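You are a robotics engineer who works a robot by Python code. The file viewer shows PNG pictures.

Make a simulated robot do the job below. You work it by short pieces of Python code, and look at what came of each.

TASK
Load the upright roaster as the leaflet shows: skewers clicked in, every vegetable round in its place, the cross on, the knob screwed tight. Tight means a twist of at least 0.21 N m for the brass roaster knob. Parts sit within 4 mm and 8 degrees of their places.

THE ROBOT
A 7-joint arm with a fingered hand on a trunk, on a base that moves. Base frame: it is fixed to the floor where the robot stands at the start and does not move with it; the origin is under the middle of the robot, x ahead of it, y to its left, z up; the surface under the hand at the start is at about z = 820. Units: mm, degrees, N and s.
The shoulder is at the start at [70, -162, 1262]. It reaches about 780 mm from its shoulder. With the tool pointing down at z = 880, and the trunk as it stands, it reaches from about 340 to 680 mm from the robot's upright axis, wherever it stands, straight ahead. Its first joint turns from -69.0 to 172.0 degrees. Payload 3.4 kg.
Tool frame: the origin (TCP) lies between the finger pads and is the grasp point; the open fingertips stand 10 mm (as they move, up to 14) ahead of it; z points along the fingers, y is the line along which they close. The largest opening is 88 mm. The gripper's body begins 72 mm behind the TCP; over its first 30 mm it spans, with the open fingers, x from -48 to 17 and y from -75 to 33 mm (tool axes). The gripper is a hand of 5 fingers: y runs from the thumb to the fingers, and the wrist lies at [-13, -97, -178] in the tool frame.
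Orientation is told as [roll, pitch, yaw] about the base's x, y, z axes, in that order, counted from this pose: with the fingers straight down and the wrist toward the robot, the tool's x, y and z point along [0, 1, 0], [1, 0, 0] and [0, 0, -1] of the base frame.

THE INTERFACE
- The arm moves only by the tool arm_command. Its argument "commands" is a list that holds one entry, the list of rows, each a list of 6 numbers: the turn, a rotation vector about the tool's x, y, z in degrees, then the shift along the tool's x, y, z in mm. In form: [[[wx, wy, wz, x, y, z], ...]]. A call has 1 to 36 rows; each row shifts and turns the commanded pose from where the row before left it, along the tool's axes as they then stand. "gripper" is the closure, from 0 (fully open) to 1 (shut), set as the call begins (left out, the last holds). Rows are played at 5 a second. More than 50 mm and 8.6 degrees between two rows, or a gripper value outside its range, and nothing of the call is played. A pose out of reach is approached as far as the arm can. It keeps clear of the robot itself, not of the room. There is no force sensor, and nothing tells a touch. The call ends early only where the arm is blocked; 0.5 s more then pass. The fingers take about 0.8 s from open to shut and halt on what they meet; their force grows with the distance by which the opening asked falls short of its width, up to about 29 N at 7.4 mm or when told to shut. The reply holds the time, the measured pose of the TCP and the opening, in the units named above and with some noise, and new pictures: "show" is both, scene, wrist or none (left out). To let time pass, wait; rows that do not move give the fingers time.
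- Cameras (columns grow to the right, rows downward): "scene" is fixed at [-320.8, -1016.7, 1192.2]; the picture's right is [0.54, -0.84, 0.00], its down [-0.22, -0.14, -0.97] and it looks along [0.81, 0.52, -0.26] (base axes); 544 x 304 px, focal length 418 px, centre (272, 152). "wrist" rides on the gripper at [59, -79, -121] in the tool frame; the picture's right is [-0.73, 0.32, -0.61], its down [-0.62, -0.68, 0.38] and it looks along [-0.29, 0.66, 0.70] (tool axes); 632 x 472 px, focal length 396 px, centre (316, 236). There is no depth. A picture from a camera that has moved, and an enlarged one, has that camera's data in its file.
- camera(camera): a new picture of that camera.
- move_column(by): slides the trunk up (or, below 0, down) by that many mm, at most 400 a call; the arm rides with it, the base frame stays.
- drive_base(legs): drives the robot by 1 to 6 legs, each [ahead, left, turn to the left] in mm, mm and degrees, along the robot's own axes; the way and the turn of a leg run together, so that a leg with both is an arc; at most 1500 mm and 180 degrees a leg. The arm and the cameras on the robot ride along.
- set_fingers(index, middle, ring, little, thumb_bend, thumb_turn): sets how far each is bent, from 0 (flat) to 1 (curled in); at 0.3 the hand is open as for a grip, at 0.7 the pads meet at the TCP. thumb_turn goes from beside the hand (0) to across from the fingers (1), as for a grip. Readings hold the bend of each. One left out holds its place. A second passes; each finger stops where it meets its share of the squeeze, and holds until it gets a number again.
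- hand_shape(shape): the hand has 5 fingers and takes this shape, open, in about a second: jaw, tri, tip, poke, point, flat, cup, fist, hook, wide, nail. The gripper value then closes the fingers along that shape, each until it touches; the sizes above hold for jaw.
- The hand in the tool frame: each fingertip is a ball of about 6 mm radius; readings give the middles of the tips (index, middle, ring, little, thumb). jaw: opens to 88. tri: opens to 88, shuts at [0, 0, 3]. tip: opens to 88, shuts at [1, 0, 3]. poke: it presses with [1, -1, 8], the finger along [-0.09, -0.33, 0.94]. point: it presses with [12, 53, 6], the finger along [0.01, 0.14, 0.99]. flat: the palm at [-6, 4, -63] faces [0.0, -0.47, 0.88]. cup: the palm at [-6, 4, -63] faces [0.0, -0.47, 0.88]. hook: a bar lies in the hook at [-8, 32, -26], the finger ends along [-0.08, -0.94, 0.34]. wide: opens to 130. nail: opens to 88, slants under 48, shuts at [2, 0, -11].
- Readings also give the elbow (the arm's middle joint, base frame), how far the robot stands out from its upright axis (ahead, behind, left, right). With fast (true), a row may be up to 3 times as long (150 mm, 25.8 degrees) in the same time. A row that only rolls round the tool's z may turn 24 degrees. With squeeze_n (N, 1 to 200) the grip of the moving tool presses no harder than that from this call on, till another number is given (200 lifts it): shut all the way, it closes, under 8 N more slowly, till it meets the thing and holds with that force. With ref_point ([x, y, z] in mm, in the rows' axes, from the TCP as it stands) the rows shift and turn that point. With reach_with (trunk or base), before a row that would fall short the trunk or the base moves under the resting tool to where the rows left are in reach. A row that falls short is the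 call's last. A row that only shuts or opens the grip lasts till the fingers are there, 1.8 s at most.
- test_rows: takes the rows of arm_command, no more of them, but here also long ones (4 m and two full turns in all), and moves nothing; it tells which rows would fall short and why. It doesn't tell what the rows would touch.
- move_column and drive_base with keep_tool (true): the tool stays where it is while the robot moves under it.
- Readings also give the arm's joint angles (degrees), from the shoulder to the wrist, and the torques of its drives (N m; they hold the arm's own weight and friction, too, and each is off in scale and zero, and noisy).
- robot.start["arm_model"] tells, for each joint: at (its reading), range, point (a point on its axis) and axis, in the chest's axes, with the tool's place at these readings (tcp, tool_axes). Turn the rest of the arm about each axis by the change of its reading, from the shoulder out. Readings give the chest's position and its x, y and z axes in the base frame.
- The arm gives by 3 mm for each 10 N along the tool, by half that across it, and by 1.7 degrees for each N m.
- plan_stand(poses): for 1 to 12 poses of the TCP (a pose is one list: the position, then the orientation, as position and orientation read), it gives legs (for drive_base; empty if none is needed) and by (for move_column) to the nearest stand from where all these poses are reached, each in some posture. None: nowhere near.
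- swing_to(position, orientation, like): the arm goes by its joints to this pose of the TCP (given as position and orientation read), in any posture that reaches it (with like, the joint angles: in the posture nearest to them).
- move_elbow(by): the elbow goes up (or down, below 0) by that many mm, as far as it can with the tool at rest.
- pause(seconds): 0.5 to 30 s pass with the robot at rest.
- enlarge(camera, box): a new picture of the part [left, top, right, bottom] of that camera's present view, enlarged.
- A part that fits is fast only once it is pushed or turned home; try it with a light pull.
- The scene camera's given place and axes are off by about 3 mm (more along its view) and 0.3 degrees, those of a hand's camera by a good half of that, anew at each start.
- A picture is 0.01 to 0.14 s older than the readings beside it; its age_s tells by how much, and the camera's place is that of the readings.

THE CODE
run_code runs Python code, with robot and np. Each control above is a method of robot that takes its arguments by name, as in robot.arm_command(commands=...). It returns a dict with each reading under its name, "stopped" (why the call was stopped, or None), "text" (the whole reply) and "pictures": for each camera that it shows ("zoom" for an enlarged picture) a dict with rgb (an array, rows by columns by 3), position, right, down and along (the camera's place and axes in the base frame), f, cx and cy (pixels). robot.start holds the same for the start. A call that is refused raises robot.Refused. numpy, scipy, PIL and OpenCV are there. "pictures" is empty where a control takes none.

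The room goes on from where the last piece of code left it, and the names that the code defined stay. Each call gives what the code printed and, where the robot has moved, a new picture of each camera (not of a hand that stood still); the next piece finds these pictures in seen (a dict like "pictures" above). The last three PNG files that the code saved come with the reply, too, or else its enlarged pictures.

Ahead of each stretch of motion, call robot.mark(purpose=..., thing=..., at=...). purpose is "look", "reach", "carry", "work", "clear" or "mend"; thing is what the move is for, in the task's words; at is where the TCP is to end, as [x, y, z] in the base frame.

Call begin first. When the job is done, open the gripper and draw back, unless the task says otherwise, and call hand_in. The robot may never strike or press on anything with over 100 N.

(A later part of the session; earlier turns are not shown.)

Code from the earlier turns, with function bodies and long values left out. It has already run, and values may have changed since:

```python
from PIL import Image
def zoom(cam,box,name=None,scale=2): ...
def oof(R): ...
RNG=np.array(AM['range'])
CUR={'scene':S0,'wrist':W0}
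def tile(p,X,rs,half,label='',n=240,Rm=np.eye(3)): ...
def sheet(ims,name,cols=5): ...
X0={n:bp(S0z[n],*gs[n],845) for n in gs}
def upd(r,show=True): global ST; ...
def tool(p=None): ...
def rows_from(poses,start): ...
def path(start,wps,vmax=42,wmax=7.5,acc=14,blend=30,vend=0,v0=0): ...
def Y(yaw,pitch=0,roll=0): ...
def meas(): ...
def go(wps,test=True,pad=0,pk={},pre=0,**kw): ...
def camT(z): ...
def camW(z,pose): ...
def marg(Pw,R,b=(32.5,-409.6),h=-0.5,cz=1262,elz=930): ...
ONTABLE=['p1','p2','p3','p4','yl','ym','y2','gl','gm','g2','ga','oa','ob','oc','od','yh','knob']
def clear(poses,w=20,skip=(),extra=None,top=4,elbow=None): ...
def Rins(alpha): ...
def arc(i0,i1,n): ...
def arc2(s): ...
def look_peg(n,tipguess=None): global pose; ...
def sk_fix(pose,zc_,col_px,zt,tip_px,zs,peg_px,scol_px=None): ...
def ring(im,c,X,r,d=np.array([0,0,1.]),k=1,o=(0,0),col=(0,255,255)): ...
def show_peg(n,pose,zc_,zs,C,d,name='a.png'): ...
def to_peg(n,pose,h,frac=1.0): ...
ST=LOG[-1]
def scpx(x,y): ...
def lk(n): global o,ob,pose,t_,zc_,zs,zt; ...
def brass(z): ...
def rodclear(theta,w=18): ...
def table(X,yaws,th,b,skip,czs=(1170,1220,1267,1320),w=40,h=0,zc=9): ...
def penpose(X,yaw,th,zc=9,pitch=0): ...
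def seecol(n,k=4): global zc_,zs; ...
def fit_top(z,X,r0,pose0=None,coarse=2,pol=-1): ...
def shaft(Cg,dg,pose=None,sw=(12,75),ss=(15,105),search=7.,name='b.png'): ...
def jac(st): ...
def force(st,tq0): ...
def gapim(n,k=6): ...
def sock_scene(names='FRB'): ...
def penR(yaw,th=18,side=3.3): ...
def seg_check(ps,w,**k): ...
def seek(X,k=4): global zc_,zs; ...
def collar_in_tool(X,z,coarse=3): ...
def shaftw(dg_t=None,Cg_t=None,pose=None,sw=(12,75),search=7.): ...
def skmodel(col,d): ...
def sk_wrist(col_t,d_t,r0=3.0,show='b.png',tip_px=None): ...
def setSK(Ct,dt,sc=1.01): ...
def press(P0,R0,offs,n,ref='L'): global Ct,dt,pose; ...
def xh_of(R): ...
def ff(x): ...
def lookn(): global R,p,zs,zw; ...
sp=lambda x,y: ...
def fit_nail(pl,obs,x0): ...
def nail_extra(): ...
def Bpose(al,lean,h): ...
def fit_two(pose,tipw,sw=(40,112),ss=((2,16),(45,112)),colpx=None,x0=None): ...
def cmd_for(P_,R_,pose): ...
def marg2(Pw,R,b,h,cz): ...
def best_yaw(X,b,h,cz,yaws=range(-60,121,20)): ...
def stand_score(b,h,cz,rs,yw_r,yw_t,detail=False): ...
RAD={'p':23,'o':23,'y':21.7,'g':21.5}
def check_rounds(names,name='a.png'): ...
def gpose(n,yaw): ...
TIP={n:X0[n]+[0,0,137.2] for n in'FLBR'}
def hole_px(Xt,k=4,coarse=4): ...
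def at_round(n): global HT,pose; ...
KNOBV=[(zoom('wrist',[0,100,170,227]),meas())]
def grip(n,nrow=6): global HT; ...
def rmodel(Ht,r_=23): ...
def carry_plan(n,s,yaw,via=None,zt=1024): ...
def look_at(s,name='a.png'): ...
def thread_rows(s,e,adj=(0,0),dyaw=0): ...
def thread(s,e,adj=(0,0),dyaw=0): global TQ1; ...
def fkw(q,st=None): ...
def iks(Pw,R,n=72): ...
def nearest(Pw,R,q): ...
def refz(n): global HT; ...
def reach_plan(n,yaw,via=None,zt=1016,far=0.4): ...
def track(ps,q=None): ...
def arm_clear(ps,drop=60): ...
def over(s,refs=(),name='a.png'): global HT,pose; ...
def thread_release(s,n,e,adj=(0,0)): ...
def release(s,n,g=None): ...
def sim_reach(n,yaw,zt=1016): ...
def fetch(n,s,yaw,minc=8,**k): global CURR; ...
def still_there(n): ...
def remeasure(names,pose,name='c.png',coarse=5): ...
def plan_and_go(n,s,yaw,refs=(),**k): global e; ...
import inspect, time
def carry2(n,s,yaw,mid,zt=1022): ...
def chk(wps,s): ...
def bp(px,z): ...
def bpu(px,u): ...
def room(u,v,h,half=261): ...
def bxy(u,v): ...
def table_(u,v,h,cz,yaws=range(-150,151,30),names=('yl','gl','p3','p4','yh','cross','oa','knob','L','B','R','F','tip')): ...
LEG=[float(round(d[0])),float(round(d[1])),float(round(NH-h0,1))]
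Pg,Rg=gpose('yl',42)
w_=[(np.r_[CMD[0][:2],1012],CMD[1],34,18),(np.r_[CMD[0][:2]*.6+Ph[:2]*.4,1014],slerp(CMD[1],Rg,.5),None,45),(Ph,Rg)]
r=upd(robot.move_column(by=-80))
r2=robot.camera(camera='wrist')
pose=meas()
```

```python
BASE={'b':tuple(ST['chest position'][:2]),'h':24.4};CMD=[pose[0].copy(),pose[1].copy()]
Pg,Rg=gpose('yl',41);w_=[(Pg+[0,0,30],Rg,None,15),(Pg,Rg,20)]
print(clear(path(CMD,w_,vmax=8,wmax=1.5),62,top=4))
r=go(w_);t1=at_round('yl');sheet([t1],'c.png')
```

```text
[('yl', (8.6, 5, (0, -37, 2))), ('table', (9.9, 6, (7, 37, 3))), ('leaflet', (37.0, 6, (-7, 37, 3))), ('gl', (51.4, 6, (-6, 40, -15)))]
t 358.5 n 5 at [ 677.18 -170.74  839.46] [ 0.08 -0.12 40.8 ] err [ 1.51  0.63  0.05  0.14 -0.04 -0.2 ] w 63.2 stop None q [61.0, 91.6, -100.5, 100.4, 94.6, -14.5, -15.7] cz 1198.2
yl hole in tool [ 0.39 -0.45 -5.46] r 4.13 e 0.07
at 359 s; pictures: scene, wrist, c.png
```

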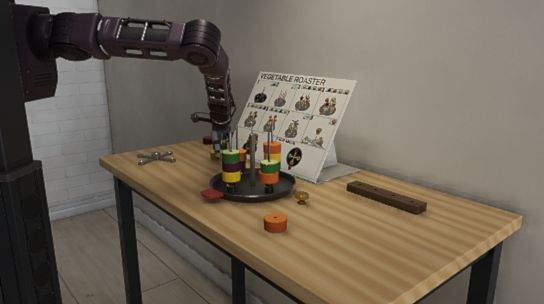

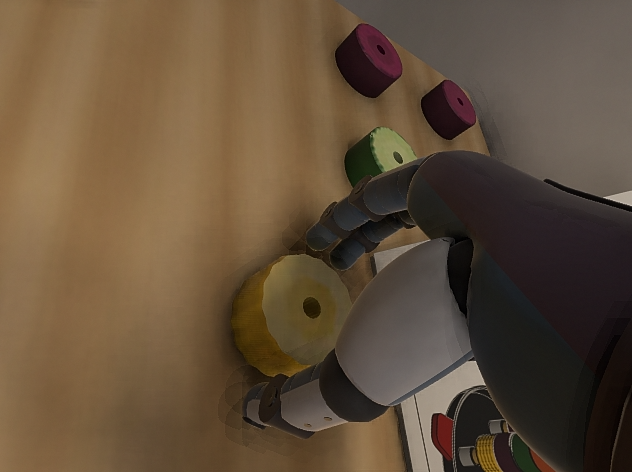

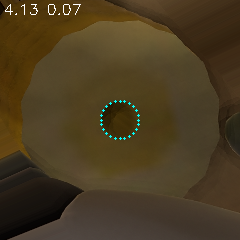

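```python
robot.mark(purpose='carry',thing='yellow vegetable round',at=(TIP['L']-[0,0,55]).round().tolist())
t2=grip('yl');refz('yl');sheet([t1,t2],'c.png');CURR=RAD['y'];ONTABLE[:]=[k for k in ONTABLE if k!='yl']
def trk(wps,tail=()):
    tr=track(path(CMD,wps,vmax=14,wmax=2.5)+list(tail));Q=np.array([a for a,b in tr]);m=np.minimum(Q-RNG[:,0],RNG[:,1]-Q)
    print('  end',Q[-1].round(),'q6',Q[:,5].min().round(),Q[:,5].max().round(),'margin',m.min().round(),'j',m.min(0).argmin()+1,'elbow',tr[-1][1].round(),'max step',np.abs(np.diff(Q,axis=0)).max().round())
for yaw in(-15,0,15,30):
    w_=carry2('yl','L',yaw,[((615,-250,985),0.45),((565,-318,1020),0.8)]);print(yaw);chk(w_,'L');trk(w_,[(w_[-1][0]-[0,0,z_],w_[-1][1]) for z_ in(20,40,60,78)])
```

```text
t 361.1 n 7 at [ 677.   -170.68  839.48] [ 0.1  -0.11 40.77] err [ 1.72  0.91  0.07  0.15 -0.02 -0.23] w 37.0 stop None q [61.0, 91.6, -100.5, 100.4, 94.3, -14.4, -15.5] cz 1198.2
[[7.2, 22.3, 3.3], [-8.3, 22.5, 2.9], [-21.2, -6.3, -53.3], [-29.8, -7.2, -56.4], [1.1, -27.2, 3.1]] hole [-0.47 -0.77 -5.46] r 4.16 e 0.06
hole [-0.51 -0.71 -5.37]
-15
12 every row is in reach [('skL', (8.7, 38, (4, -14, 12))), ('post', (40.0, 38, (-15, 0, 12))), ('table', (51.5, 0, (-12, 8, 12)))] [('post', (20.5, 3, (-32, 1, -36))), ('skB', (37.8, 3, (-7, 36, -10)))] (83, 'skL', 0, array([ 426., -338., 1185.]))
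  end [  89.  139. -110.  120.   59.  -38.   34.] q6 -48.0 -16.0 margin 5.0 j 2 elbow [ 186. -351. 1192.] max step 4.0
0
12 every row is in reach [('skL', (8.7, 35, (4, 13, 12))), ('post', (40.9, 35, (-15, 0, 12))), ('table', (52.2, 0, (-12, 8, 12)))] [('post', (21.0, 3, (-28, -14, -83))), ('skF', (33.3, 3, (0, -38, -14)))] (83, 'skL', 0, array([ 426., -338., 1185.]))
  end [ 109.  144. -108.  114.   76.  -53.   -4.] q6 -63.0 -16.0 margin 3.0 j 2 elbow [ 175. -334. 1113.] max step 4.0
15
12 every row is in reach [('skL', (8.7, 35, (4, -14, 12))), ('post', (40.0, 35, (-12, -9, 12))), ('table', (52.2, 0, (-12, 8, 12)))] [('post', (18.5, 3, (-27, -23, -87))), ('skF', (28.1, 3, (0, -38, -14)))] (80, 'skF', 15, array([ 197., -354., 1193.]))
  end [ 107.  142. -108.  108.   91.  -54.  -28.] q6 -62.0 -16.0 margin 5.0 j 2 elbow [ 186. -340. 1122.] max step 4.0
30
12 every row is in reach [('skL', (8.7, 35, (-5, -14, 12))), ('post', (40.4, 35, (-12, -9, 12))), ('table', (52.2, 0, (-12, 8, 12)))] [('post', (15.5, 3, (-26, -32, -92))), ('skF', (26.5, 3, (0, -38, -14)))] (77, 'post', 15, array([ 209., -357., 1177.]))
  end [ 105.  138. -108.  101.  105.  -58.  -49.] q6 -66.0 -16.0 margin 9.0 j 2 elbow [ 203. -350. 1137.] max step 4.0
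at 361 s; pictures: scene, wrist, c.png
```

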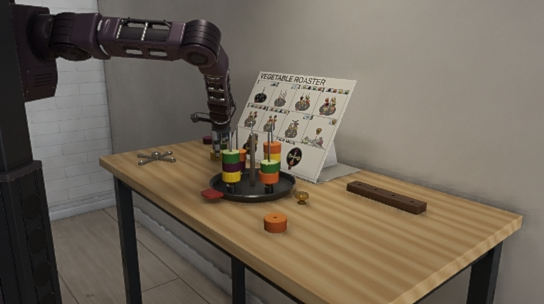

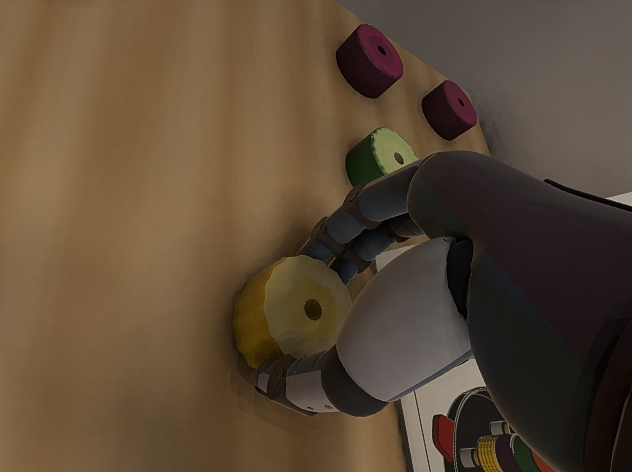

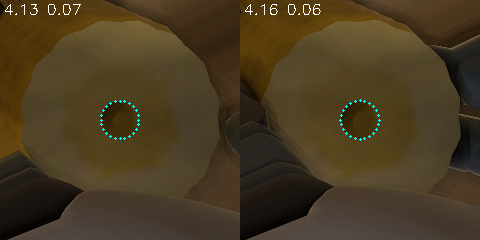

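```python
CMD[0]=CMD[0]+[1.0,0.5,0.5]
w_=carry2('yl','L',5,[((615,-250,985),0.45),((565,-318,1020),0.8)]);chk(w_,'L')
r=go(w_);print(r['fingertips'],r['elbow']);e=over('L',())
```

```text
12 every row is in reach [('skL', (8.7, 35, (-5, -14, 12))), ('post', (40.5, 35, (-12, -9, 12))), ('table', (52.7, 0, (-12, 8, 12)))] [('post', (20.4, 3, (-28, -14, -83))), ('skF', (31.2, 3, (0, -38, -14)))] (82, 'skF', 15, array([ 207., -355., 1231.]))
t 364.8 n 12 at [ 531.57 -362.34 1005.16] [ 0.28 -0.03  4.86] err [ 0.46  1.5  -1.03  0.28 -0.01 -0.13] w 34.8 stop None q [72.1, 140.7, -92.8, 116.1, 103.5, -34.7, -10.8] cz 1198.1
[[6.5, 23.0, 4.4], [-8.3, 22.5, 2.9], [-20.4, -4.3, -55.1], [-31.1, -4.9, -58.7], [-0.8, -27.3, 1.3]] [188.6, -348.0, 1266.9]
hole in tool [-0.5  -0.73 -5.37] r 4.17 bottom-tip [0.44 1.6  4.97]
at 365 s; pictures: scene, wrist, a.png
```

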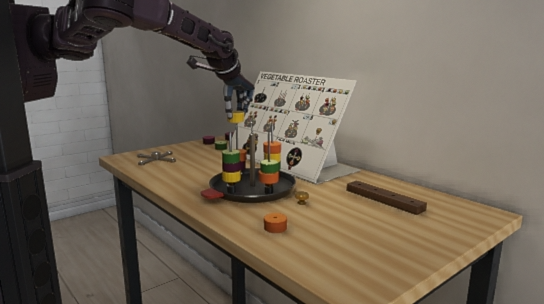

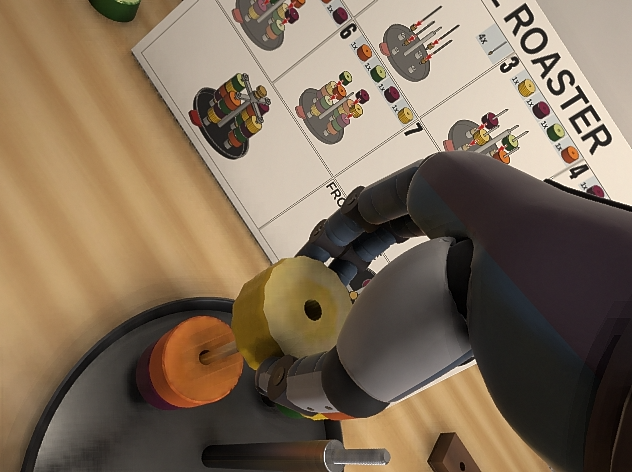

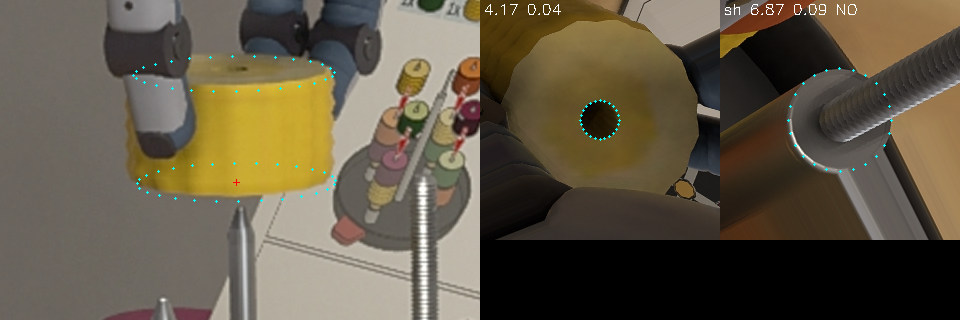

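```python
print(thread_release('L','yl',e,adj=(0.15,-0.2)))
```

```text
t 366.8 n 8 at [ 530.93 -364.81  928.56] [0.36 0.07 4.93] err [ 0.11  0.82 -0.66  0.35  0.1  -0.07] w 34.8 stop None q [76.5, 135.4, -108.2, 112.7, 95.0, -24.0, -9.4] cz 1197.4
down 77 left to slide 2 F [ 2.07  1.09 -3.18] [[6.5, 23.0, 4.4], [-8.3, 22.5, 2.9], [-20.4, -4.3, -55.1], [-31.1, -4.9, -58.7], [-0.8, -27.3, 1.3]] [209.2, -356.5, 1235.5]
t 368.1 n 1 at [ 530.92 -364.83  928.81] [0.36 0.07 4.92] err [ 0.1   0.81 -0.41  0.35  0.1  -0.08] w 53.0 stop None q [76.4, 135.4, -108.2, 112.7, 95.0, -24.1, -9.4] cz 1197.4
True
at 368 s; pictures: scene, wrist, b.png, a.png
```

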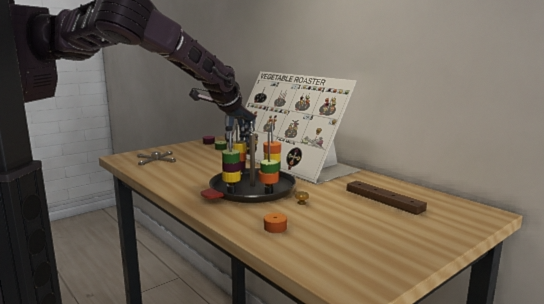

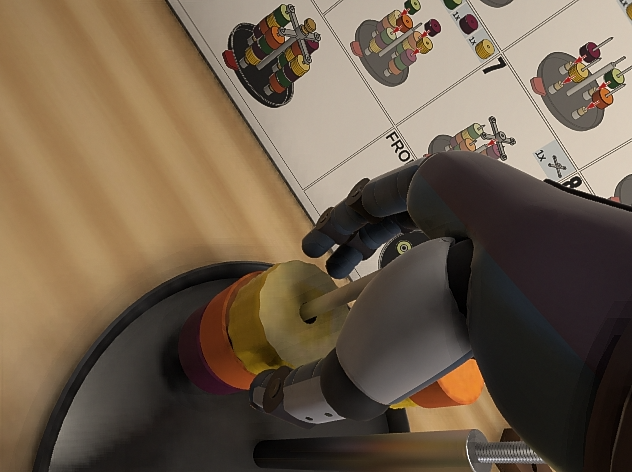

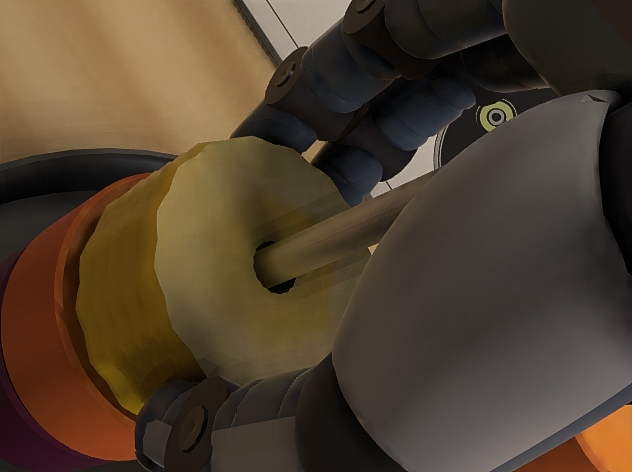

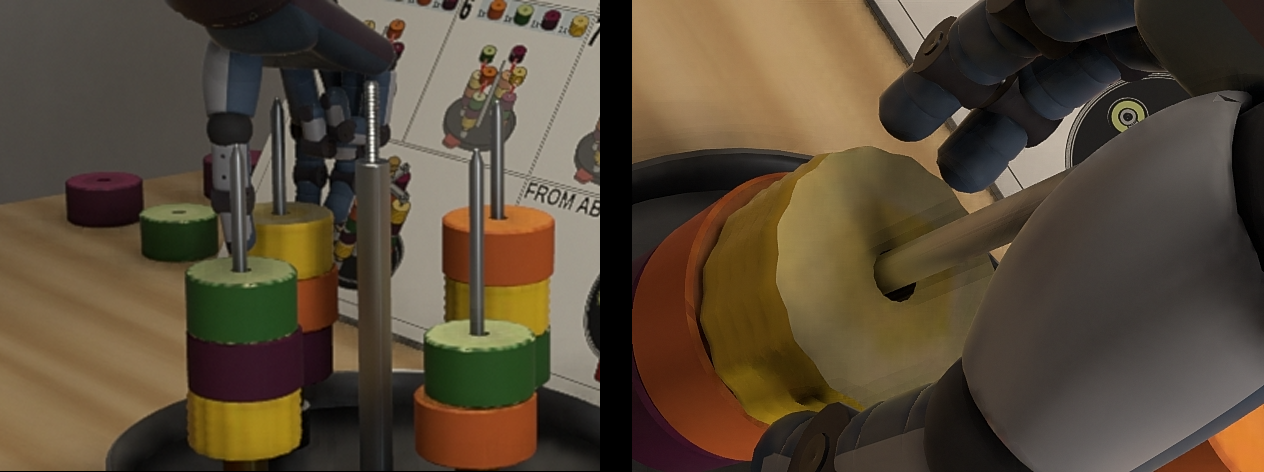

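```python
via=[((590,-280,1010),0.3),((720,-120,960),0.7)]
for yaw in (0,15,30):
    wps,Pg=reach_plan('p3',yaw,via=via,zt=1012);print(yaw,clear(path(CMD,wps,vmax=8,wmax=1.5),58,top=4,skip=('p3','table','skL')),arm_clear(path(CMD,wps),0));trk(wps)
```

```text
[('p3', (7.6, 55, (0, -36, 2))), ('table', (9.9, 55, (7, 36, 3))), ('p4', (28.1, 55, (-7, 39, -10))), ('skL', (38.4, 0, (0, -36, 2))), ('gl', (45.3, 55, (-32, -3, -36)))]
18 every row is in reach
0 [('post', (22.6, 0, (-28, -14, -83))), ('p4', (28.8, 63, (-7, 38, -10))), ('skF', (31.4, 0, (0, -40, -14))), ('skB', (43.5, 0, (-35, 15, -48)))] (90, 'skF', 0, array([ 206., -357., 1238.]))
  end [ 38.  48. -43.  83.  29. -64.  52.] q6 -73.0 -25.0 margin 7.0 j 2 elbow [ 517. -196. 1035.] max step 40.0
[('p3', (7.6, 55, (0, -36, 2))), ('table', (9.9, 55, (7, 36, 3))), ('p4', (32.3, 55, (-7, 39, -10))), ('skL', (37.3, 0, (0, -36, 2))), ('gl', (47.0, 55, (0, -40, -14)))]
18 every row is in reach
15 [('post', (22.6, 0, (-28, -14, -83))), ('skF', (31.4, 0, (0, -40, -14))), ('p4', (32.9, 63, (-7, 38, -10))), ('skB', (43.5, 0, (-35, 15, -48)))] (89, 'skL', 12, array([ 485., -270., 1080.]))
  end [ 37.  51. -42.  81.  40. -55.  33.] q6 -64.0 -25.0 margin 7.0 j 2 elbow [ 514. -208. 1042.] max step 56.0
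[('p3', (7.6, 55, (0, -36, 2))), ('table', (9.9, 55, (7, 36, 3))), ('skL', (36.0, 0, (0, -36, 2))), ('gl', (37.3, 55, (0, -40, -14))), ('p4', (39.9, 55, (-7, 39, -10)))]
18 every row is in reach
30 [('post', (22.7, 0, (-28, -14, -83))), ('skF', (31.4, 0, (0, -40, -14))), ('gl', (37.8, 63, (0, -40, -14))), ('p4', (40.2, 63, (-7, 38, -10)))] (90, 'skF', 0, array([ 206., -357., 1238.]))
  end [ 43.  54. -52.  77.  58. -46.  13.] q6 -54.0 -25.0 margin 7.0 j 2 elbow [ 522. -217. 1065.] max step 12.0
at 368 s; pictures: scene, wrist
```

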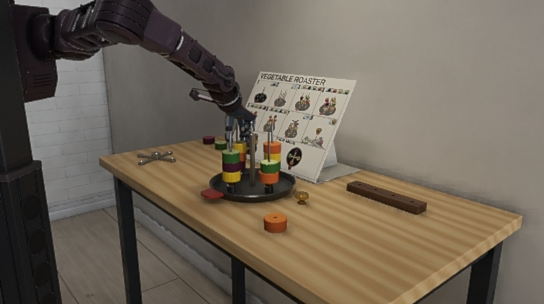

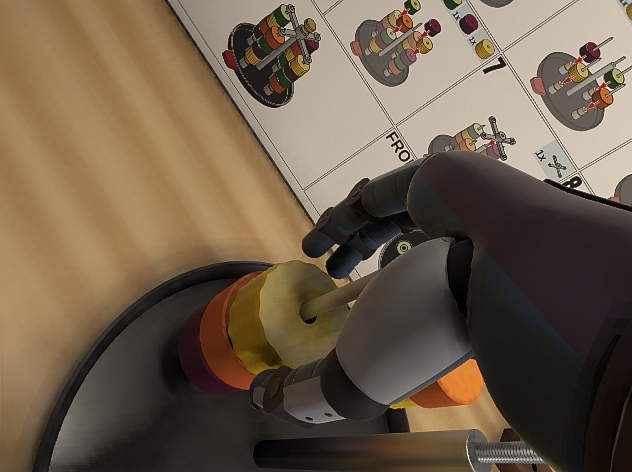

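```python
ok=fetch('p3','R',25,via=via,zt=1012);print(ok)
```

```text
[('p3', (7.6, 55, (0, -36, 2))), ('table', (9.9, 55, (7, 36, 3))), ('skL', (36.5, 0, (0, -36, 2))), ('p4', (37.1, 55, (-7, 39, -10))), ('gl', (40.4, 55, (0, -40, -14)))]
18 every row is in reach
[('post', (22.6, 0, (-28, -14, -83))), ('skF', (31.4, 0, (0, -40, -14))), ('p4', (37.5, 63, (-7, 38, -10)))] (90, 'skF', 0, array([ 206., -357., 1238.]))
p3 scene hole off [ 0.  -0.5] contrast 0.47
t 372.9 n 18 at [814.97 -15.12 836.77] [-0.2   0.27 24.73] err [ 0.11 -0.19 -2.64 -0.29  0.16 -0.27] w 63.2 stop None q [58.0, 58.1, -78.8, 78.5, 56.1, -37.8, 33.2] cz 1201.8
[536.3, -217.9, 1106.2]
p3 hole in tool [-0.4  -0.26 -8.14] r 4.13 e 0.04
t 375.5 n 7 at [815.59 -14.61 837.95] [-0.2   0.27 24.62] err [ 0.67  1.06 -1.46 -0.29  0.16 -0.38] w 38.4 stop None q [58.1, 58.1, -78.8, 78.2, 56.5, -37.7, 32.8] cz 1201.8
[[7.0, 23.9, 3.5], [-8.0, 23.3, 3.0], [-20.6, -5.7, -52.1], [-30.0, -6.8, -56.8], [0.0, -28.3, 2.8]] hole [ 0.9  -1.66 -8.14] r 4.14 e 0.02
hole [ 0.09 -0.57 -6.57]
True
at 376 s; pictures: scene, wrist, c.png
```

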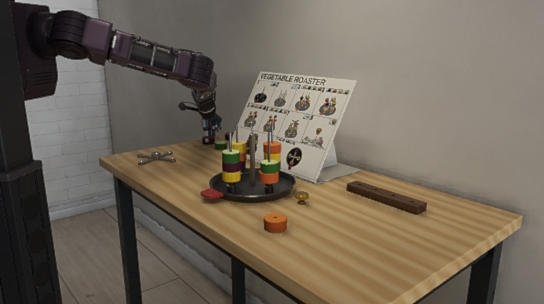

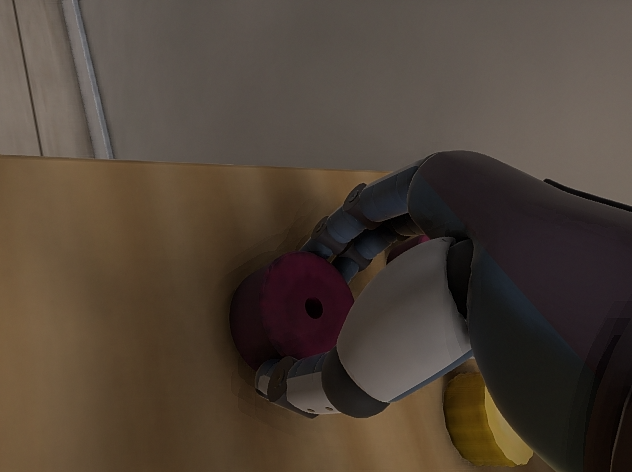

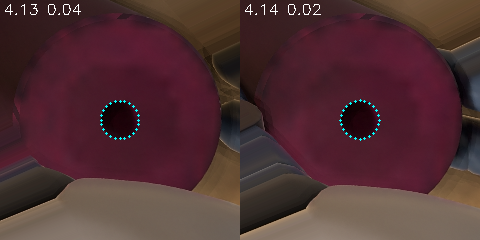

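```python
ONTABLE[:]=[k for k in ONTABLE if k!='p3']
pose=meas();zz=zoom('wrist',[410,340,586,472]);c=camW(zz,pose);YHV=[(zz,pose)]
Image.fromarray(np.hstack([tile(c,np.array([892,-112,845.]),[21.7],45,'yh',n=472),np.clip(zz['rgb']*1.5,0,255).astype(np.uint8)])).save('c.png')
for yaw in(-45,-30,-15):
    w_=carry2('p3','R',yaw,[((720,-130,975),0.3),((590,-330,1032),0.65),((520,-445,1032),0.93)],zt=1028);print(yaw);chk(w_,'R');trk(w_,[(w_[-1][0]-[0,0,z_],w_[-1][1]) for z_ in(20,40,60,78)])
```

```text
-45
20 every row is in reach [('skR', (8.7, 76, (-12, 8, 11))), ('post', (14.0, 67, (4, -14, 11))), ('skL', (33.4, 59, (4, -14, 11)))] [('skF', (28.8, 3, (0, -38, -14))), ('post', (40.2, 3, (0, -35, -45)))] (85, 'skF', 23, array([ 176., -345., 1174.]))
  end [  81.  138. -111.  102.   57.  -34.   56.] q6 -57.0 -34.0 margin 4.0 j 2 elbow [ 195. -352. 1226.] max step 25.0
-30
20 every row is in reach [('skR', (8.7, 76, (-14, 0, 11))), ('post', (14.0, 67, (4, -14, 11))), ('skL', (33.3, 58, (4, -14, 11)))] [('skF', (34.9, 3, (0, -38, -14))), ('skB', (43.3, 3, (7, 36, -10)))] (94, 'skF', 23, array([ 182., -349., 1205.]))
  end [  83.  139. -111.   97.   78.  -28.   21.] q6 -54.0 -28.0 margin 4.0 j 2 elbow [ 187. -350. 1217.] max step 23.0
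-15
20 every row is in reach [('skR', (8.7, 76, (12, 8, 11))), ('post', (13.9, 68, (12, -9, 11))), ('skL', (33.2, 58, (4, -14, 11)))] [('skB', (34.8, 3, (7, 36, -10))), ('skF', (43.3, 3, (0, -38, -14)))] (105, 'skF', 23, array([ 179., -347., 1177.]))
  end [  21.  121. -112.   91.   76.   31.   50.] q6 -51.0 38.0 margin 6.0 j 2 elbow [ 353. -337. 1323.] max step 50.0
at 376 s; pictures: scene, wrist, c.png
```

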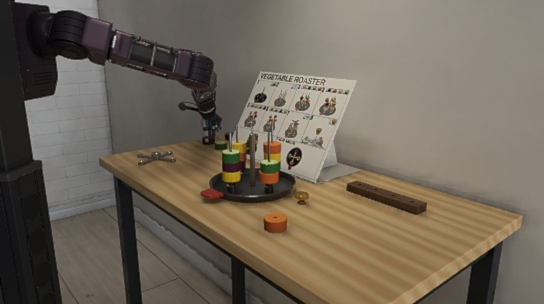

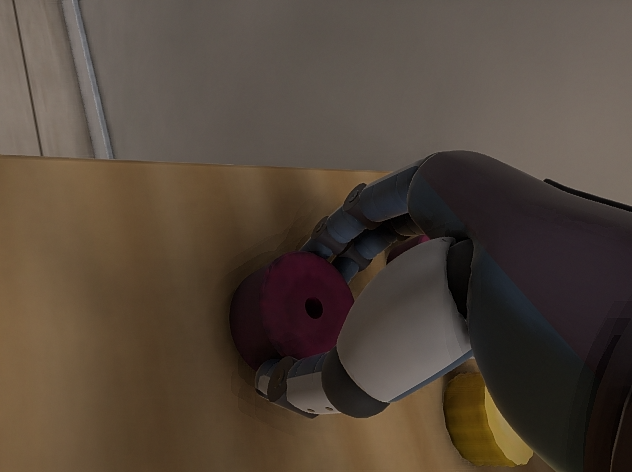

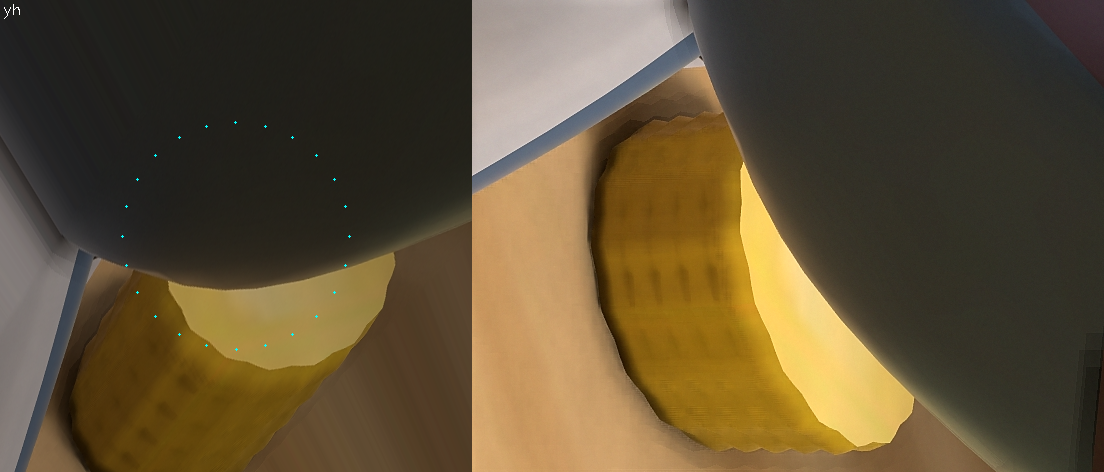

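```python
X0['yh']=np.array([887.9,-120.9,844.9])
w_=carry2('p3','R',-33,[((720,-130,975),0.3),((590,-330,1034),0.65),((520,-445,1034),0.93)],zt=1030);chk(w_,'R')
r=go(w_);print(r['fingertips'],r['elbow']);e=over('R',())
```

```text
20 every row is in reach [('skR', (8.7, 76, (-4, 13, 11))), ('post', (15.9, 67, (4, -14, 11))), ('skL', (35.2, 58, (4, -14, 11)))] [('skF', (33.5, 3, (0, -38, -14))), ('skB', (45.2, 3, (7, 36, -10)))] (92, 'skF', 23, array([ 181., -349., 1203.]))
t 380.6 n 20 at [ 490.74 -488.33 1004.21] [ -0.25   0.25 -32.95] err [-0.52  2.57 -0.78 -0.08  0.34  0.05] w 38.3 stop None q [73.2, 143.0, -96.4, 103.5, 83.6, -36.3, 25.4] cz 1201.7
[[7.9, 24.7, 2.6], [-7.4, 22.7, 3.2], [-20.5, -4.4, -54.8], [-31.0, -5.1, -59.2], [1.4, -28.4, 1.8]] [175.1, -341.2, 1263.5]
resect [ 0.37  0.05  0.11  0.   -0.   -0.  ] res [-0.   -0.12]
hole in tool [ 0.69 -0.22 -6.57] r 4.23 bottom-tip [0.37 2.9  5.33]
at 381 s; pictures: scene, wrist, a.png
```

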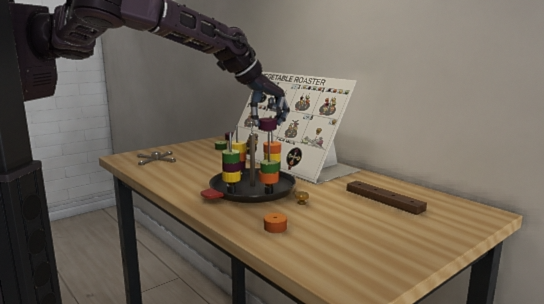

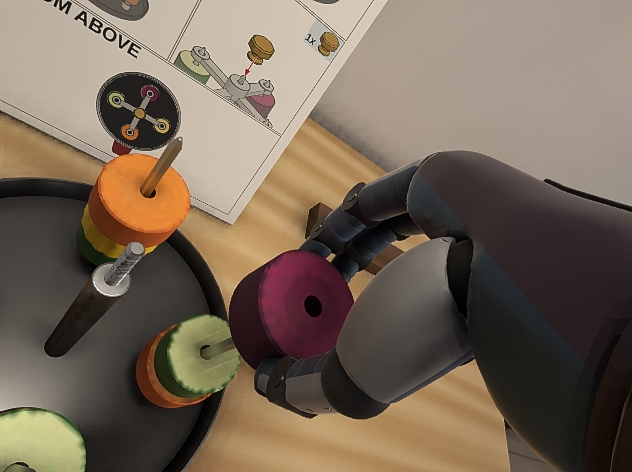

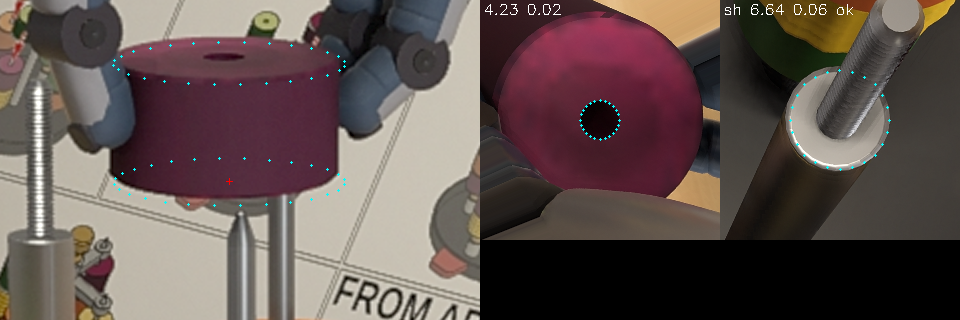

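```python
def fixz(dz):
    global HT,e
    o_=camT(CUR['wrist'])['position'];H2=o_+(HT-o_)*(HT[2]-dz-o_[2])/(HT[2]-o_[2]);e=e+CMD[1]@(H2-HT);HT=H2;print(HT,e)
fixz(1.2)
print(np.round(thread_rows('R',e)[0],1))
print(thread_release('R','p3',e))
```

```text
[ 1.3  -1.06 -7.77] [0.01 3.87 6.53]
[[ 0.   0.   0.  -3.2  2.1  3. ]
 [ 0.   0.   0.   0.   0.   5. ]
 [ 0.   0.   0.   0.   0.   7. ]
 [ 0.   0.   0.   0.   0.  17. ]
 [ 0.   0.   0.   0.   0.  17. ]
 [ 0.   0.   0.   0.   0.  17. ]
 [ 0.   0.   0.   0.   0.   8.4]
 [ 0.   0.   0.   0.   0.   4.2]]
t 382.6 n 8 at [ 491.92 -493.26  925.81] [ -0.23   0.16 -32.96] err [ 0.68  1.51 -0.65 -0.1   0.26  0.04] w 38.3 stop None q [80.7, 138.3, -110.8, 99.0, 72.1, -28.2, 31.5] cz 1201.7
down 79 left to slide 2 F [ 2.52 -0.84 -4.22] [[7.9, 24.7, 2.6], [-7.4, 22.7, 3.2], [-20.5, -4.4, -54.8], [-31.0, -5.1, -59.2], [-0.2, -27.9, 2.2]] [193.8, -351.4, 1223.4]
t 383.9 n 1 at [ 491.79 -493.36  925.59] [ -0.22   0.17 -32.98] err [ 0.55  1.41 -0.87 -0.1   0.26  0.02] w 53.5 stop None q [80.7, 138.3, -110.8, 98.9, 72.1, -28.2, 31.4] cz 1201.7
True
at 384 s; pictures: scene, wrist, b.png, a.png
```

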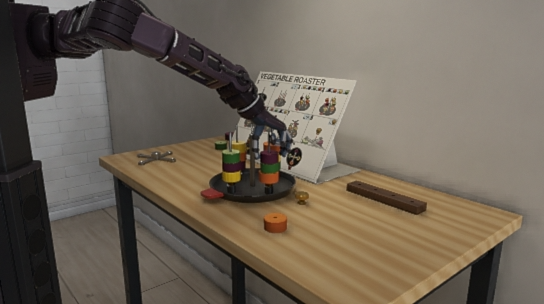

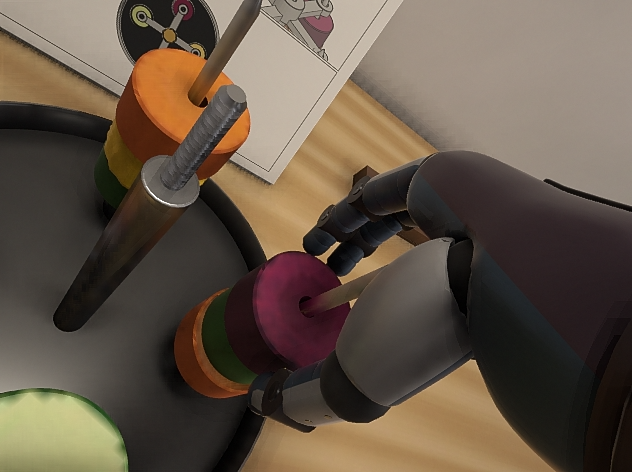

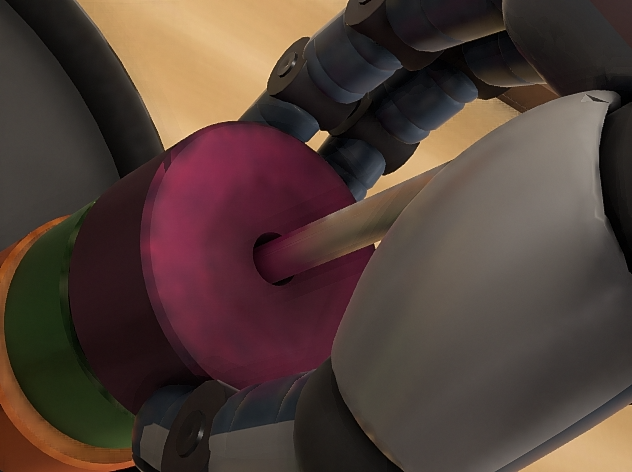

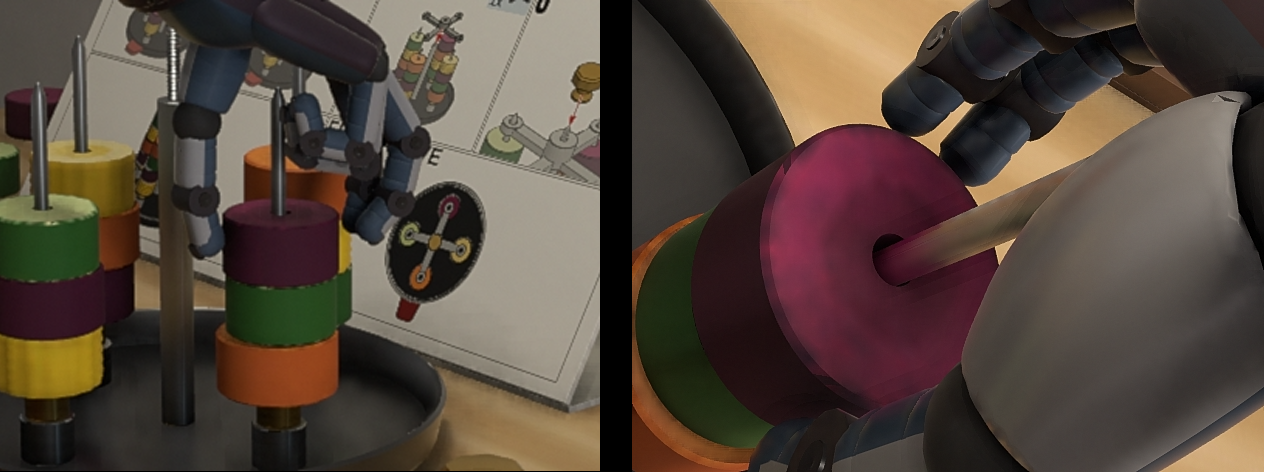

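```python
CMD[0]=CMD[0]+[0.3,1.0,-0.6]
for yaw in (-40,-55,-70):
    wps,Pg=reach_plan('oa',yaw,via=[((430,-535,1005),0.4)],zt=1012);print(yaw,clear(path(CMD,wps,vmax=8,wmax=1.5),58,top=4,skip=('oa','table','skR')),arm_clear(path(CMD,wps),0));trk(wps)
    print(marg(Pg,Y(yaw),cz=1200,**BASE))
```

```text
[('oa', (7.5, 24, (0, -36, 2))), ('table', (9.9, 25, (7, 36, 3))), ('skR', (42.8, 0, (7, 36, 3))), ('skF', (90.0, 0, (0, -36, 2))), ('knob', (95.4, 25, (8, 42, -25)))]
13 every row is in reach
-40 [('skF', (36.6, 0, (0, -40, -14))), ('skB', (48.0, 0, (7, 38, -10))), ('post', (49.8, 0, (1, -37, -36))), ('sockR', (82.6, 0, (0, -35, 2)))] (97, 'skF', 0, array([ 191., -353., 1229.]))
  end [ 104.  145. -122.   58.  116.  -31.  -36.] q6 -36.0 -27.0 margin 0.0 j 2 elbow [ 163. -334. 1130.] max step 6.0
(np.float64(22.927304930087097), array([ 107.15,   98.64,  116.58,   57.93,  -69.41,  -58.07, -111.01]), array([ 357.58, -360.1 , 1166.62]))
[('oa', (7.6, 24, (0, -36, 2))), ('table', (9.9, 25, (7, 36, 3))), ('skR', (44.4, 0, (7, 36, 3))), ('skF', (87.2, 0, (0, -36, 2))), ('post', (103.5, 0, (0, -36, 2)))]
13 every row is in reach
-55 [('skF', (36.7, 0, (0, -40, -14))), ('skB', (48.0, 0, (7, 38, -10))), ('post', (49.8, 0, (1, -37, -36))), ('sockR', (82.7, 0, (0, -35, 2)))] (97, 'skF', 0, array([ 191., -353., 1229.]))
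  end [  98.  144. -127.   67.   93.  -21.    6.] q6 -36.0 -20.0 margin 0.0 j 2 elbow [ 161. -338. 1153.] max step 6.0
(np.float64(28.016113235889335), array([ -35.14,   86.96, -105.39,   66.87,  -58.33,  -52.98, -104.27]), array([ 390.03, -351.26, 1168.39]))
[('oa', (7.6, 26, (0, -36, 2))), ('table', (9.9, 26, (7, 36, 3))), ('skR', (43.9, 0, (7, 36, 3))), ('skF', (82.5, 0, (0, -36, 2))), ('post', (97.3, 0, (0, -36, 2)))]
13 every row is in reach
-70 [('skF', (36.6, 0, (0, -40, -14))), ('skB', (48.0, 0, (7, 38, -10))), ('post', (49.8, 0, (1, -37, -36))), ('sockR', (82.6, 0, (0, -35, 2)))] (97, 'skF', 0, array([ 191., -353., 1229.]))
  end [  93.  141. -131.   73.   62.  -22.   56.] q6 -35.0 -22.0 margin 0.0 j 2 elbow [ 172. -346. 1173.] max step 6.0
(np.float64(33.19990918914269), array([109.72,  88.78, 113.8 ,  72.63, -54.35, -41.98, -98.63]), array([ 406.44, -346.41, 1182.5 ]))
at 384 s; pictures: scene, wrist
```

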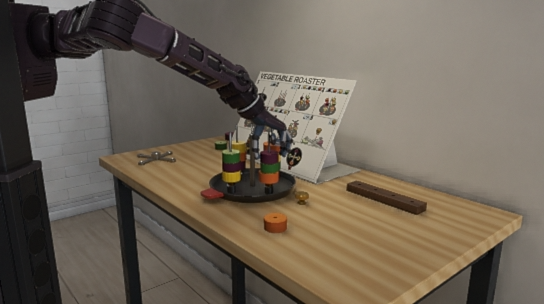

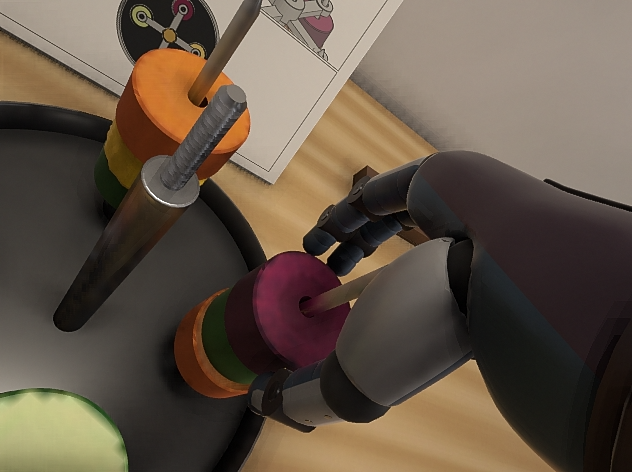

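```python
ok=fetch('oa','F',-45,via=[((430,-535,1005),0.4)],zt=1012);print(ok)
```

```text
[('oa', (7.5, 24, (0, -36, 2))), ('table', (9.9, 25, (7, 36, 3))), ('skR', (43.4, 0, (7, 36, 3))), ('skF', (89.1, 0, (0, -36, 2))), ('knob', (98.3, 25, (8, 42, -25)))]
13 every row is in reach
[('skF', (36.7, 0, (0, -40, -14))), ('skB', (48.0, 0, (7, 38, -10))), ('post', (49.8, 0, (1, -37, -36)))] (97, 'skF', 0, array([ 191., -353., 1229.]))
oa scene hole off [-0.5 -1. ] contrast 0.34
t 387.0 n 13 at [ 339.76 -602.48  837.49] [  0.05   0.14 -45.17] err [-0.51  1.87 -1.93  0.13  0.06 -0.17] w 61.3 stop None q [100.1, 145.7, -123.2, 64.2, 109.0, -26.0, -21.7] cz 1196.9
[156.1, -336.8, 1138.8]
oa hole in tool [-0.16  0.52 -7.43] r 4.18 e 0.00
t 389.2 n 7 at [ 340.36 -604.35  838.09] [  0.01   0.17 -45.18] err [ 0.04  0.69 -1.33  0.13  0.11 -0.18] w 39.7 stop None q [100.4, 145.5, -123.0, 63.6, 109.1, -26.3, -22.2] cz 1196.9
[[8.3, 25.7, 3.0], [-7.4, 24.2, 3.1], [-21.1, -5.8, -53.4], [-30.2, -6.2, -58.3], [0.8, -27.9, 2.1]] hole [ 1.1  -0.69 -7.43] r 4.20 e 0.02
hole [ 0.58  0.01 -6.41]
True
at 389 s; pictures: scene, wrist, c.png
```

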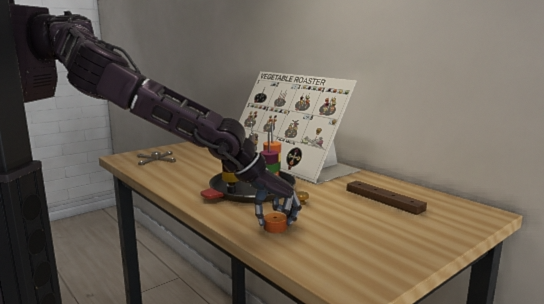

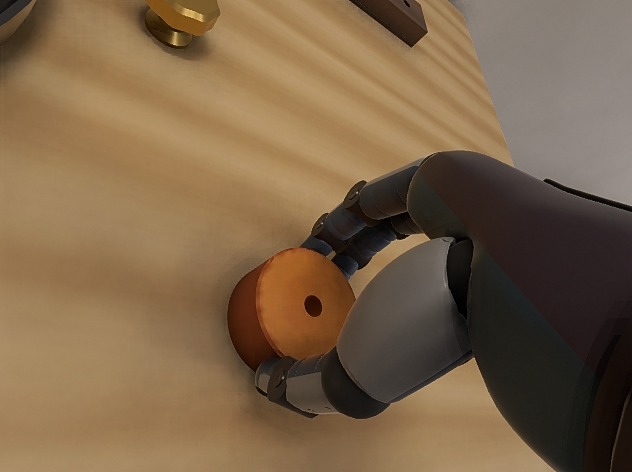

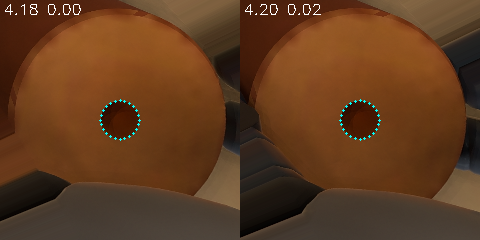

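```python
ONTABLE[:]=[k for k in ONTABLE if k!='oa']
pose=meas();zz=zoom('wrist',[130,0,236,79]);KNOBV.append((zz,pose));Image.fromarray(zz['rgb']).save('c.png')
for yaw in(-45,-30,-15):
    w_=carry2('oa','F',yaw,[((385,-540,975),0.4),((425,-455,1020),0.85)],zt=1020);print(yaw);chk(w_,'F');trk(w_,[(w_[-1][0]-[0,0,z_],w_[-1][1]) for z_ in(20,40,54)])
```

```text
-45
11 every row is in reach [('skF', (8.7, 33, (5, -14, 11))), ('post', (28.8, 33, (7, 32, -5))), ('skR', (46.1, 24, (7, 29, 3)))] [('post', (17.2, 3, (7, 39, -20))), ('skR', (33.7, 3, (-7, 33, 3)))] (130, 'skF', 14, array([ 382., -290., 1384.]))
  end [   4.  133. -102.  127.  142.   35.   12.] q6 -27.0 35.0 margin 0.0 j 2 elbow [ 374. -292. 1385.] max step 11.0
-30
11 would fall short: row 7, 8 (row 7: joint 2, 5 at its end (1 is at the shoulder); short by 22.0 mm and 1.0 degrees; anoth [('skF', (8.7, 33, (12, 8, 11))), ('post', (26.4, 33, (7, 33, -10))), ('skR', (44.7, 23, (7, 29, 3)))] [('post', (13.1, 3, (7, 39, -20))), ('skR', (36.5, 3, (-7, 33, 3)))] (130, 'skF', 14, array([ 360., -300., 1381.]))
  end [   8.  133. -107.  123.  120.   35.   16.] q6 -27.0 35.0 margin 0.0 j 2 elbow [ 359. -300. 1382.] max step 96.0
-15
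11 would fall short: row 7, 8 (row 7: joint 2, 5 at its end (1 is at the shoulder); short by 33.0 mm and 4.0 degrees; anoth [('skF', (8.7, 34, (5, 14, 11))), ('post', (27.2, 34, (-7, 33, -10))), ('skR', (44.3, 23, (7, 29, 3)))] [('post', (13.9, 3, (-6, 39, -20))), ('skL', (40.9, 3, (7, 33, 3)))] (130, 'skF', 14, array([ 279., -319., 1369.]))
  end [  17.  133. -111.  117.   97.   33.   22.] q6 -27.0 40.0 margin 0.0 j 2 elbow [ 332. -310. 1377.] max step 106.0
at 389 s; pictures: scene, wrist, c.png
```

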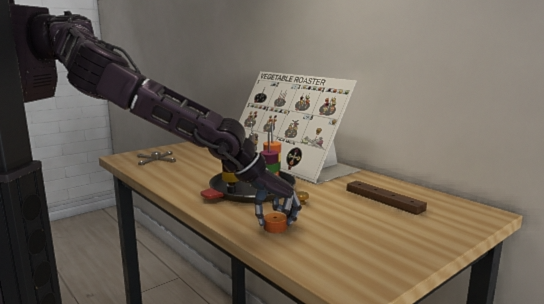

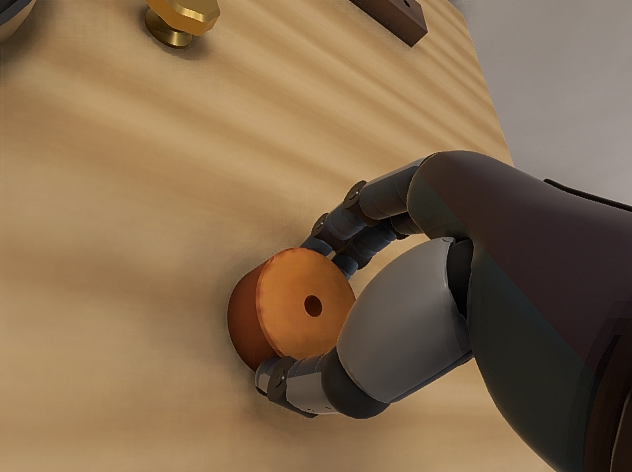

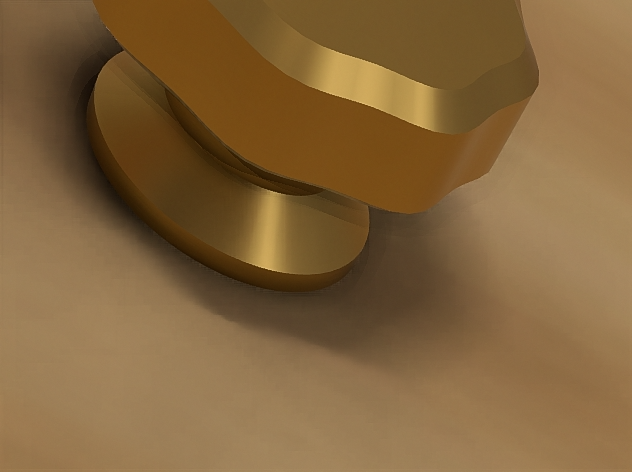

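```python
def chain(poses):
    rows=rows_from([(np.array(p,float),Y(y)) for p,y in poses],CMD);return robot.test_rows(commands=[rows])['text'].split('\n')[0][:260]
def at_(n,z):return np.r_[X0[n][:2],z]
rest=lambda:[((720,-130,975),20),(at_('gl',840),25),(at_('gl',900),25),((600,-290,1020),10),(at_('L',1020),5),(at_('L',950),5),(at_('L',1012),5),((720,-130,975),5),(at_('p4',900),0),(at_('p4',840),0),((780,-90,960),0),((620,-330,1020),-15),(at_('B',1020),-20),(at_('B',950),-20),(at_('B',1012),-20),((720,-130,975),-10),(at_('yh',900),-10),(at_('yh',840),-10),((780,-90,960),-10),((590,-330,1034),-25),(at_('R',1030),-33),(at_('R',950),-33)]
for yaw in(-90,-75,-60,-45,-30,0,30,45):
    ym=-45+(yaw+45)*.6
    A=[(at_('oa',885),-45),((400,-530,975),ym),((440,-455,1018),yaw),(at_('F',1018),yaw),(at_('F',950),yaw),(at_('F',1012),yaw)]
    print(yaw,chain(A),'|',chain(A+[((520,-290,1020),(yaw+20)/2)]+rest()))
```

```text
Traceback (most recent call last):
  File "code269", line 8, in <module>
    print(yaw,chain(A),'|',chain(A+[((520,-290,1020),(yaw+20)/2)]+rest()))
                           ~~~~~^^^^^^^^^^^^^^^^^^^^^^^^^^^^^^^^^^^^^^^^^
  File "code269", line 2, in chain
    rows=rows_from([(np.array(p,float),Y(y)) for p,y in poses],CMD);return robot.test_rows(commands=[rows])['text'].split('\n')[0][:260]
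                                                                           ~~~~~~~~~~~~~~~^^^^^^^^^^^^^^^^^
Refused: row 28 goes too far
at 389 s; pictures: scene, wrist
```

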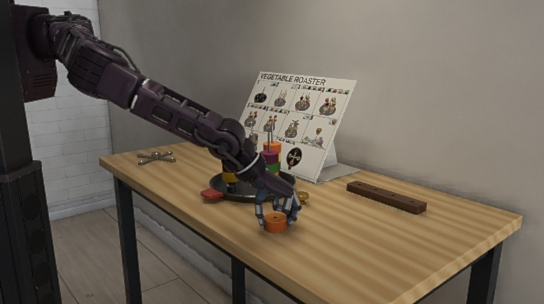

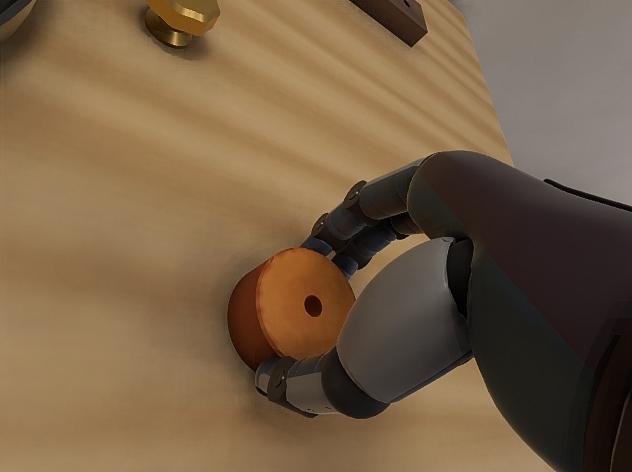

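```python
for yaw in(-90,-75,-60,-45,-30,0,30,45):
    ym=-45+(yaw+45)*.6
    A=[(at_('oa',885),-45),((400,-530,975),ym),((440,-455,1018),yaw),(at_('F',1018),yaw),(at_('F',950),yaw),(at_('F',1012),yaw)]
    print(yaw,chain(A),'|',chain(A+[((520,-290,1020),(yaw+20)/2)]+rest()[:14]))
```

```text
-90 would fall short: row 4, 6 (row 4: joint 2, 5 at its end (1 is at the shoulder); short by 20.0 mm and 0.0 degrees; another posture of the arm reaches the last pose; with reach_with the robot looks for a place from which the rows are in reach) | would fall short: row 4, 6, 7, 8, 9, 16, 17, 18, 19 (row 4: joint 2, 5 at its end (1 is at the shoulder); short by 20.0 mm and 0.0 degrees; another posture of the arm reaches the last pose; with reach_with the robot looks for a place from which the rows are in
-75 every row is in reach | would fall short: row 7, 8, 9, 16, 17, 18, 19 (row 7: joint 2, 5 at its end (1 is at the shoulder); short by 123.0 mm and 42.0 degrees; another posture of the arm reaches the last pose; with reach_with the robot looks for a place from which the rows are in rea
-60 every row is in reach | would fall short: row 7, 8, 9, 16, 17, 18, 19 (row 7: joint 2 at its end (1 is at the shoulder); short by 93.0 mm and 27.0 degrees; another posture of the arm reaches the last pose; with reach_with the robot looks for a place from which the rows are in reach)
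-45 every row is in reach | would fall short: row 7, 8, 9, 16, 17, 18, 19 (row 7: joint 2 at its end (1 is at the shoulder); short by 65.0 mm and 15.0 degrees; another posture of the arm reaches the last pose; with reach_with the robot looks for a place from which the rows are in reach)
-30 would fall short: row 3, 4 (row 3: joint 2, 5 at its end (1 is at the shoulder); short by 36.0 mm and 2.0 degrees; another posture of the arm reaches the last pose; with reach_with the robot looks for a place from which the rows are in reach) | would fall short: row 3, 4, 7, 8, 9, 16, 17, 18, 19 (row 3: joint 2, 5 at its end (1 is at the shoulder); short by 36.0 mm and 2.0 degrees; another posture of the arm reaches the last pose; with reach_with the robot looks for a place from which the rows are in
0 would fall short: row 3, 4, 6 (row 3: joint 2, 5 at its end (1 is at the shoulder); short by 32.0 mm and 6.0 degrees; another posture of the arm reaches the last pose; with reach_with the robot looks for a place from which the rows are in reach) | would fall short: row 3, 4, 6, 7, 9, 16, 17, 18, 19 (row 3: joint 2, 5 at its end (1 is at the shoulder); short by 32.0 mm and 6.0 degrees; another posture of the arm reaches the last pose; with reach_with the robot looks for a place from which the rows are in
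30 every row is in reach | would fall short: row 9, 16, 17, 18, 19 (row 9: joint 1 at its end (1 is at the shoulder); short by 8.0 mm and 0.0 degrees; another posture of the arm reaches the last pose; with reach_with the robot looks for a place from which the rows are in reach)
45 every row is in reach | every row is in reach
at 389 s; pictures: scene, wrist
```

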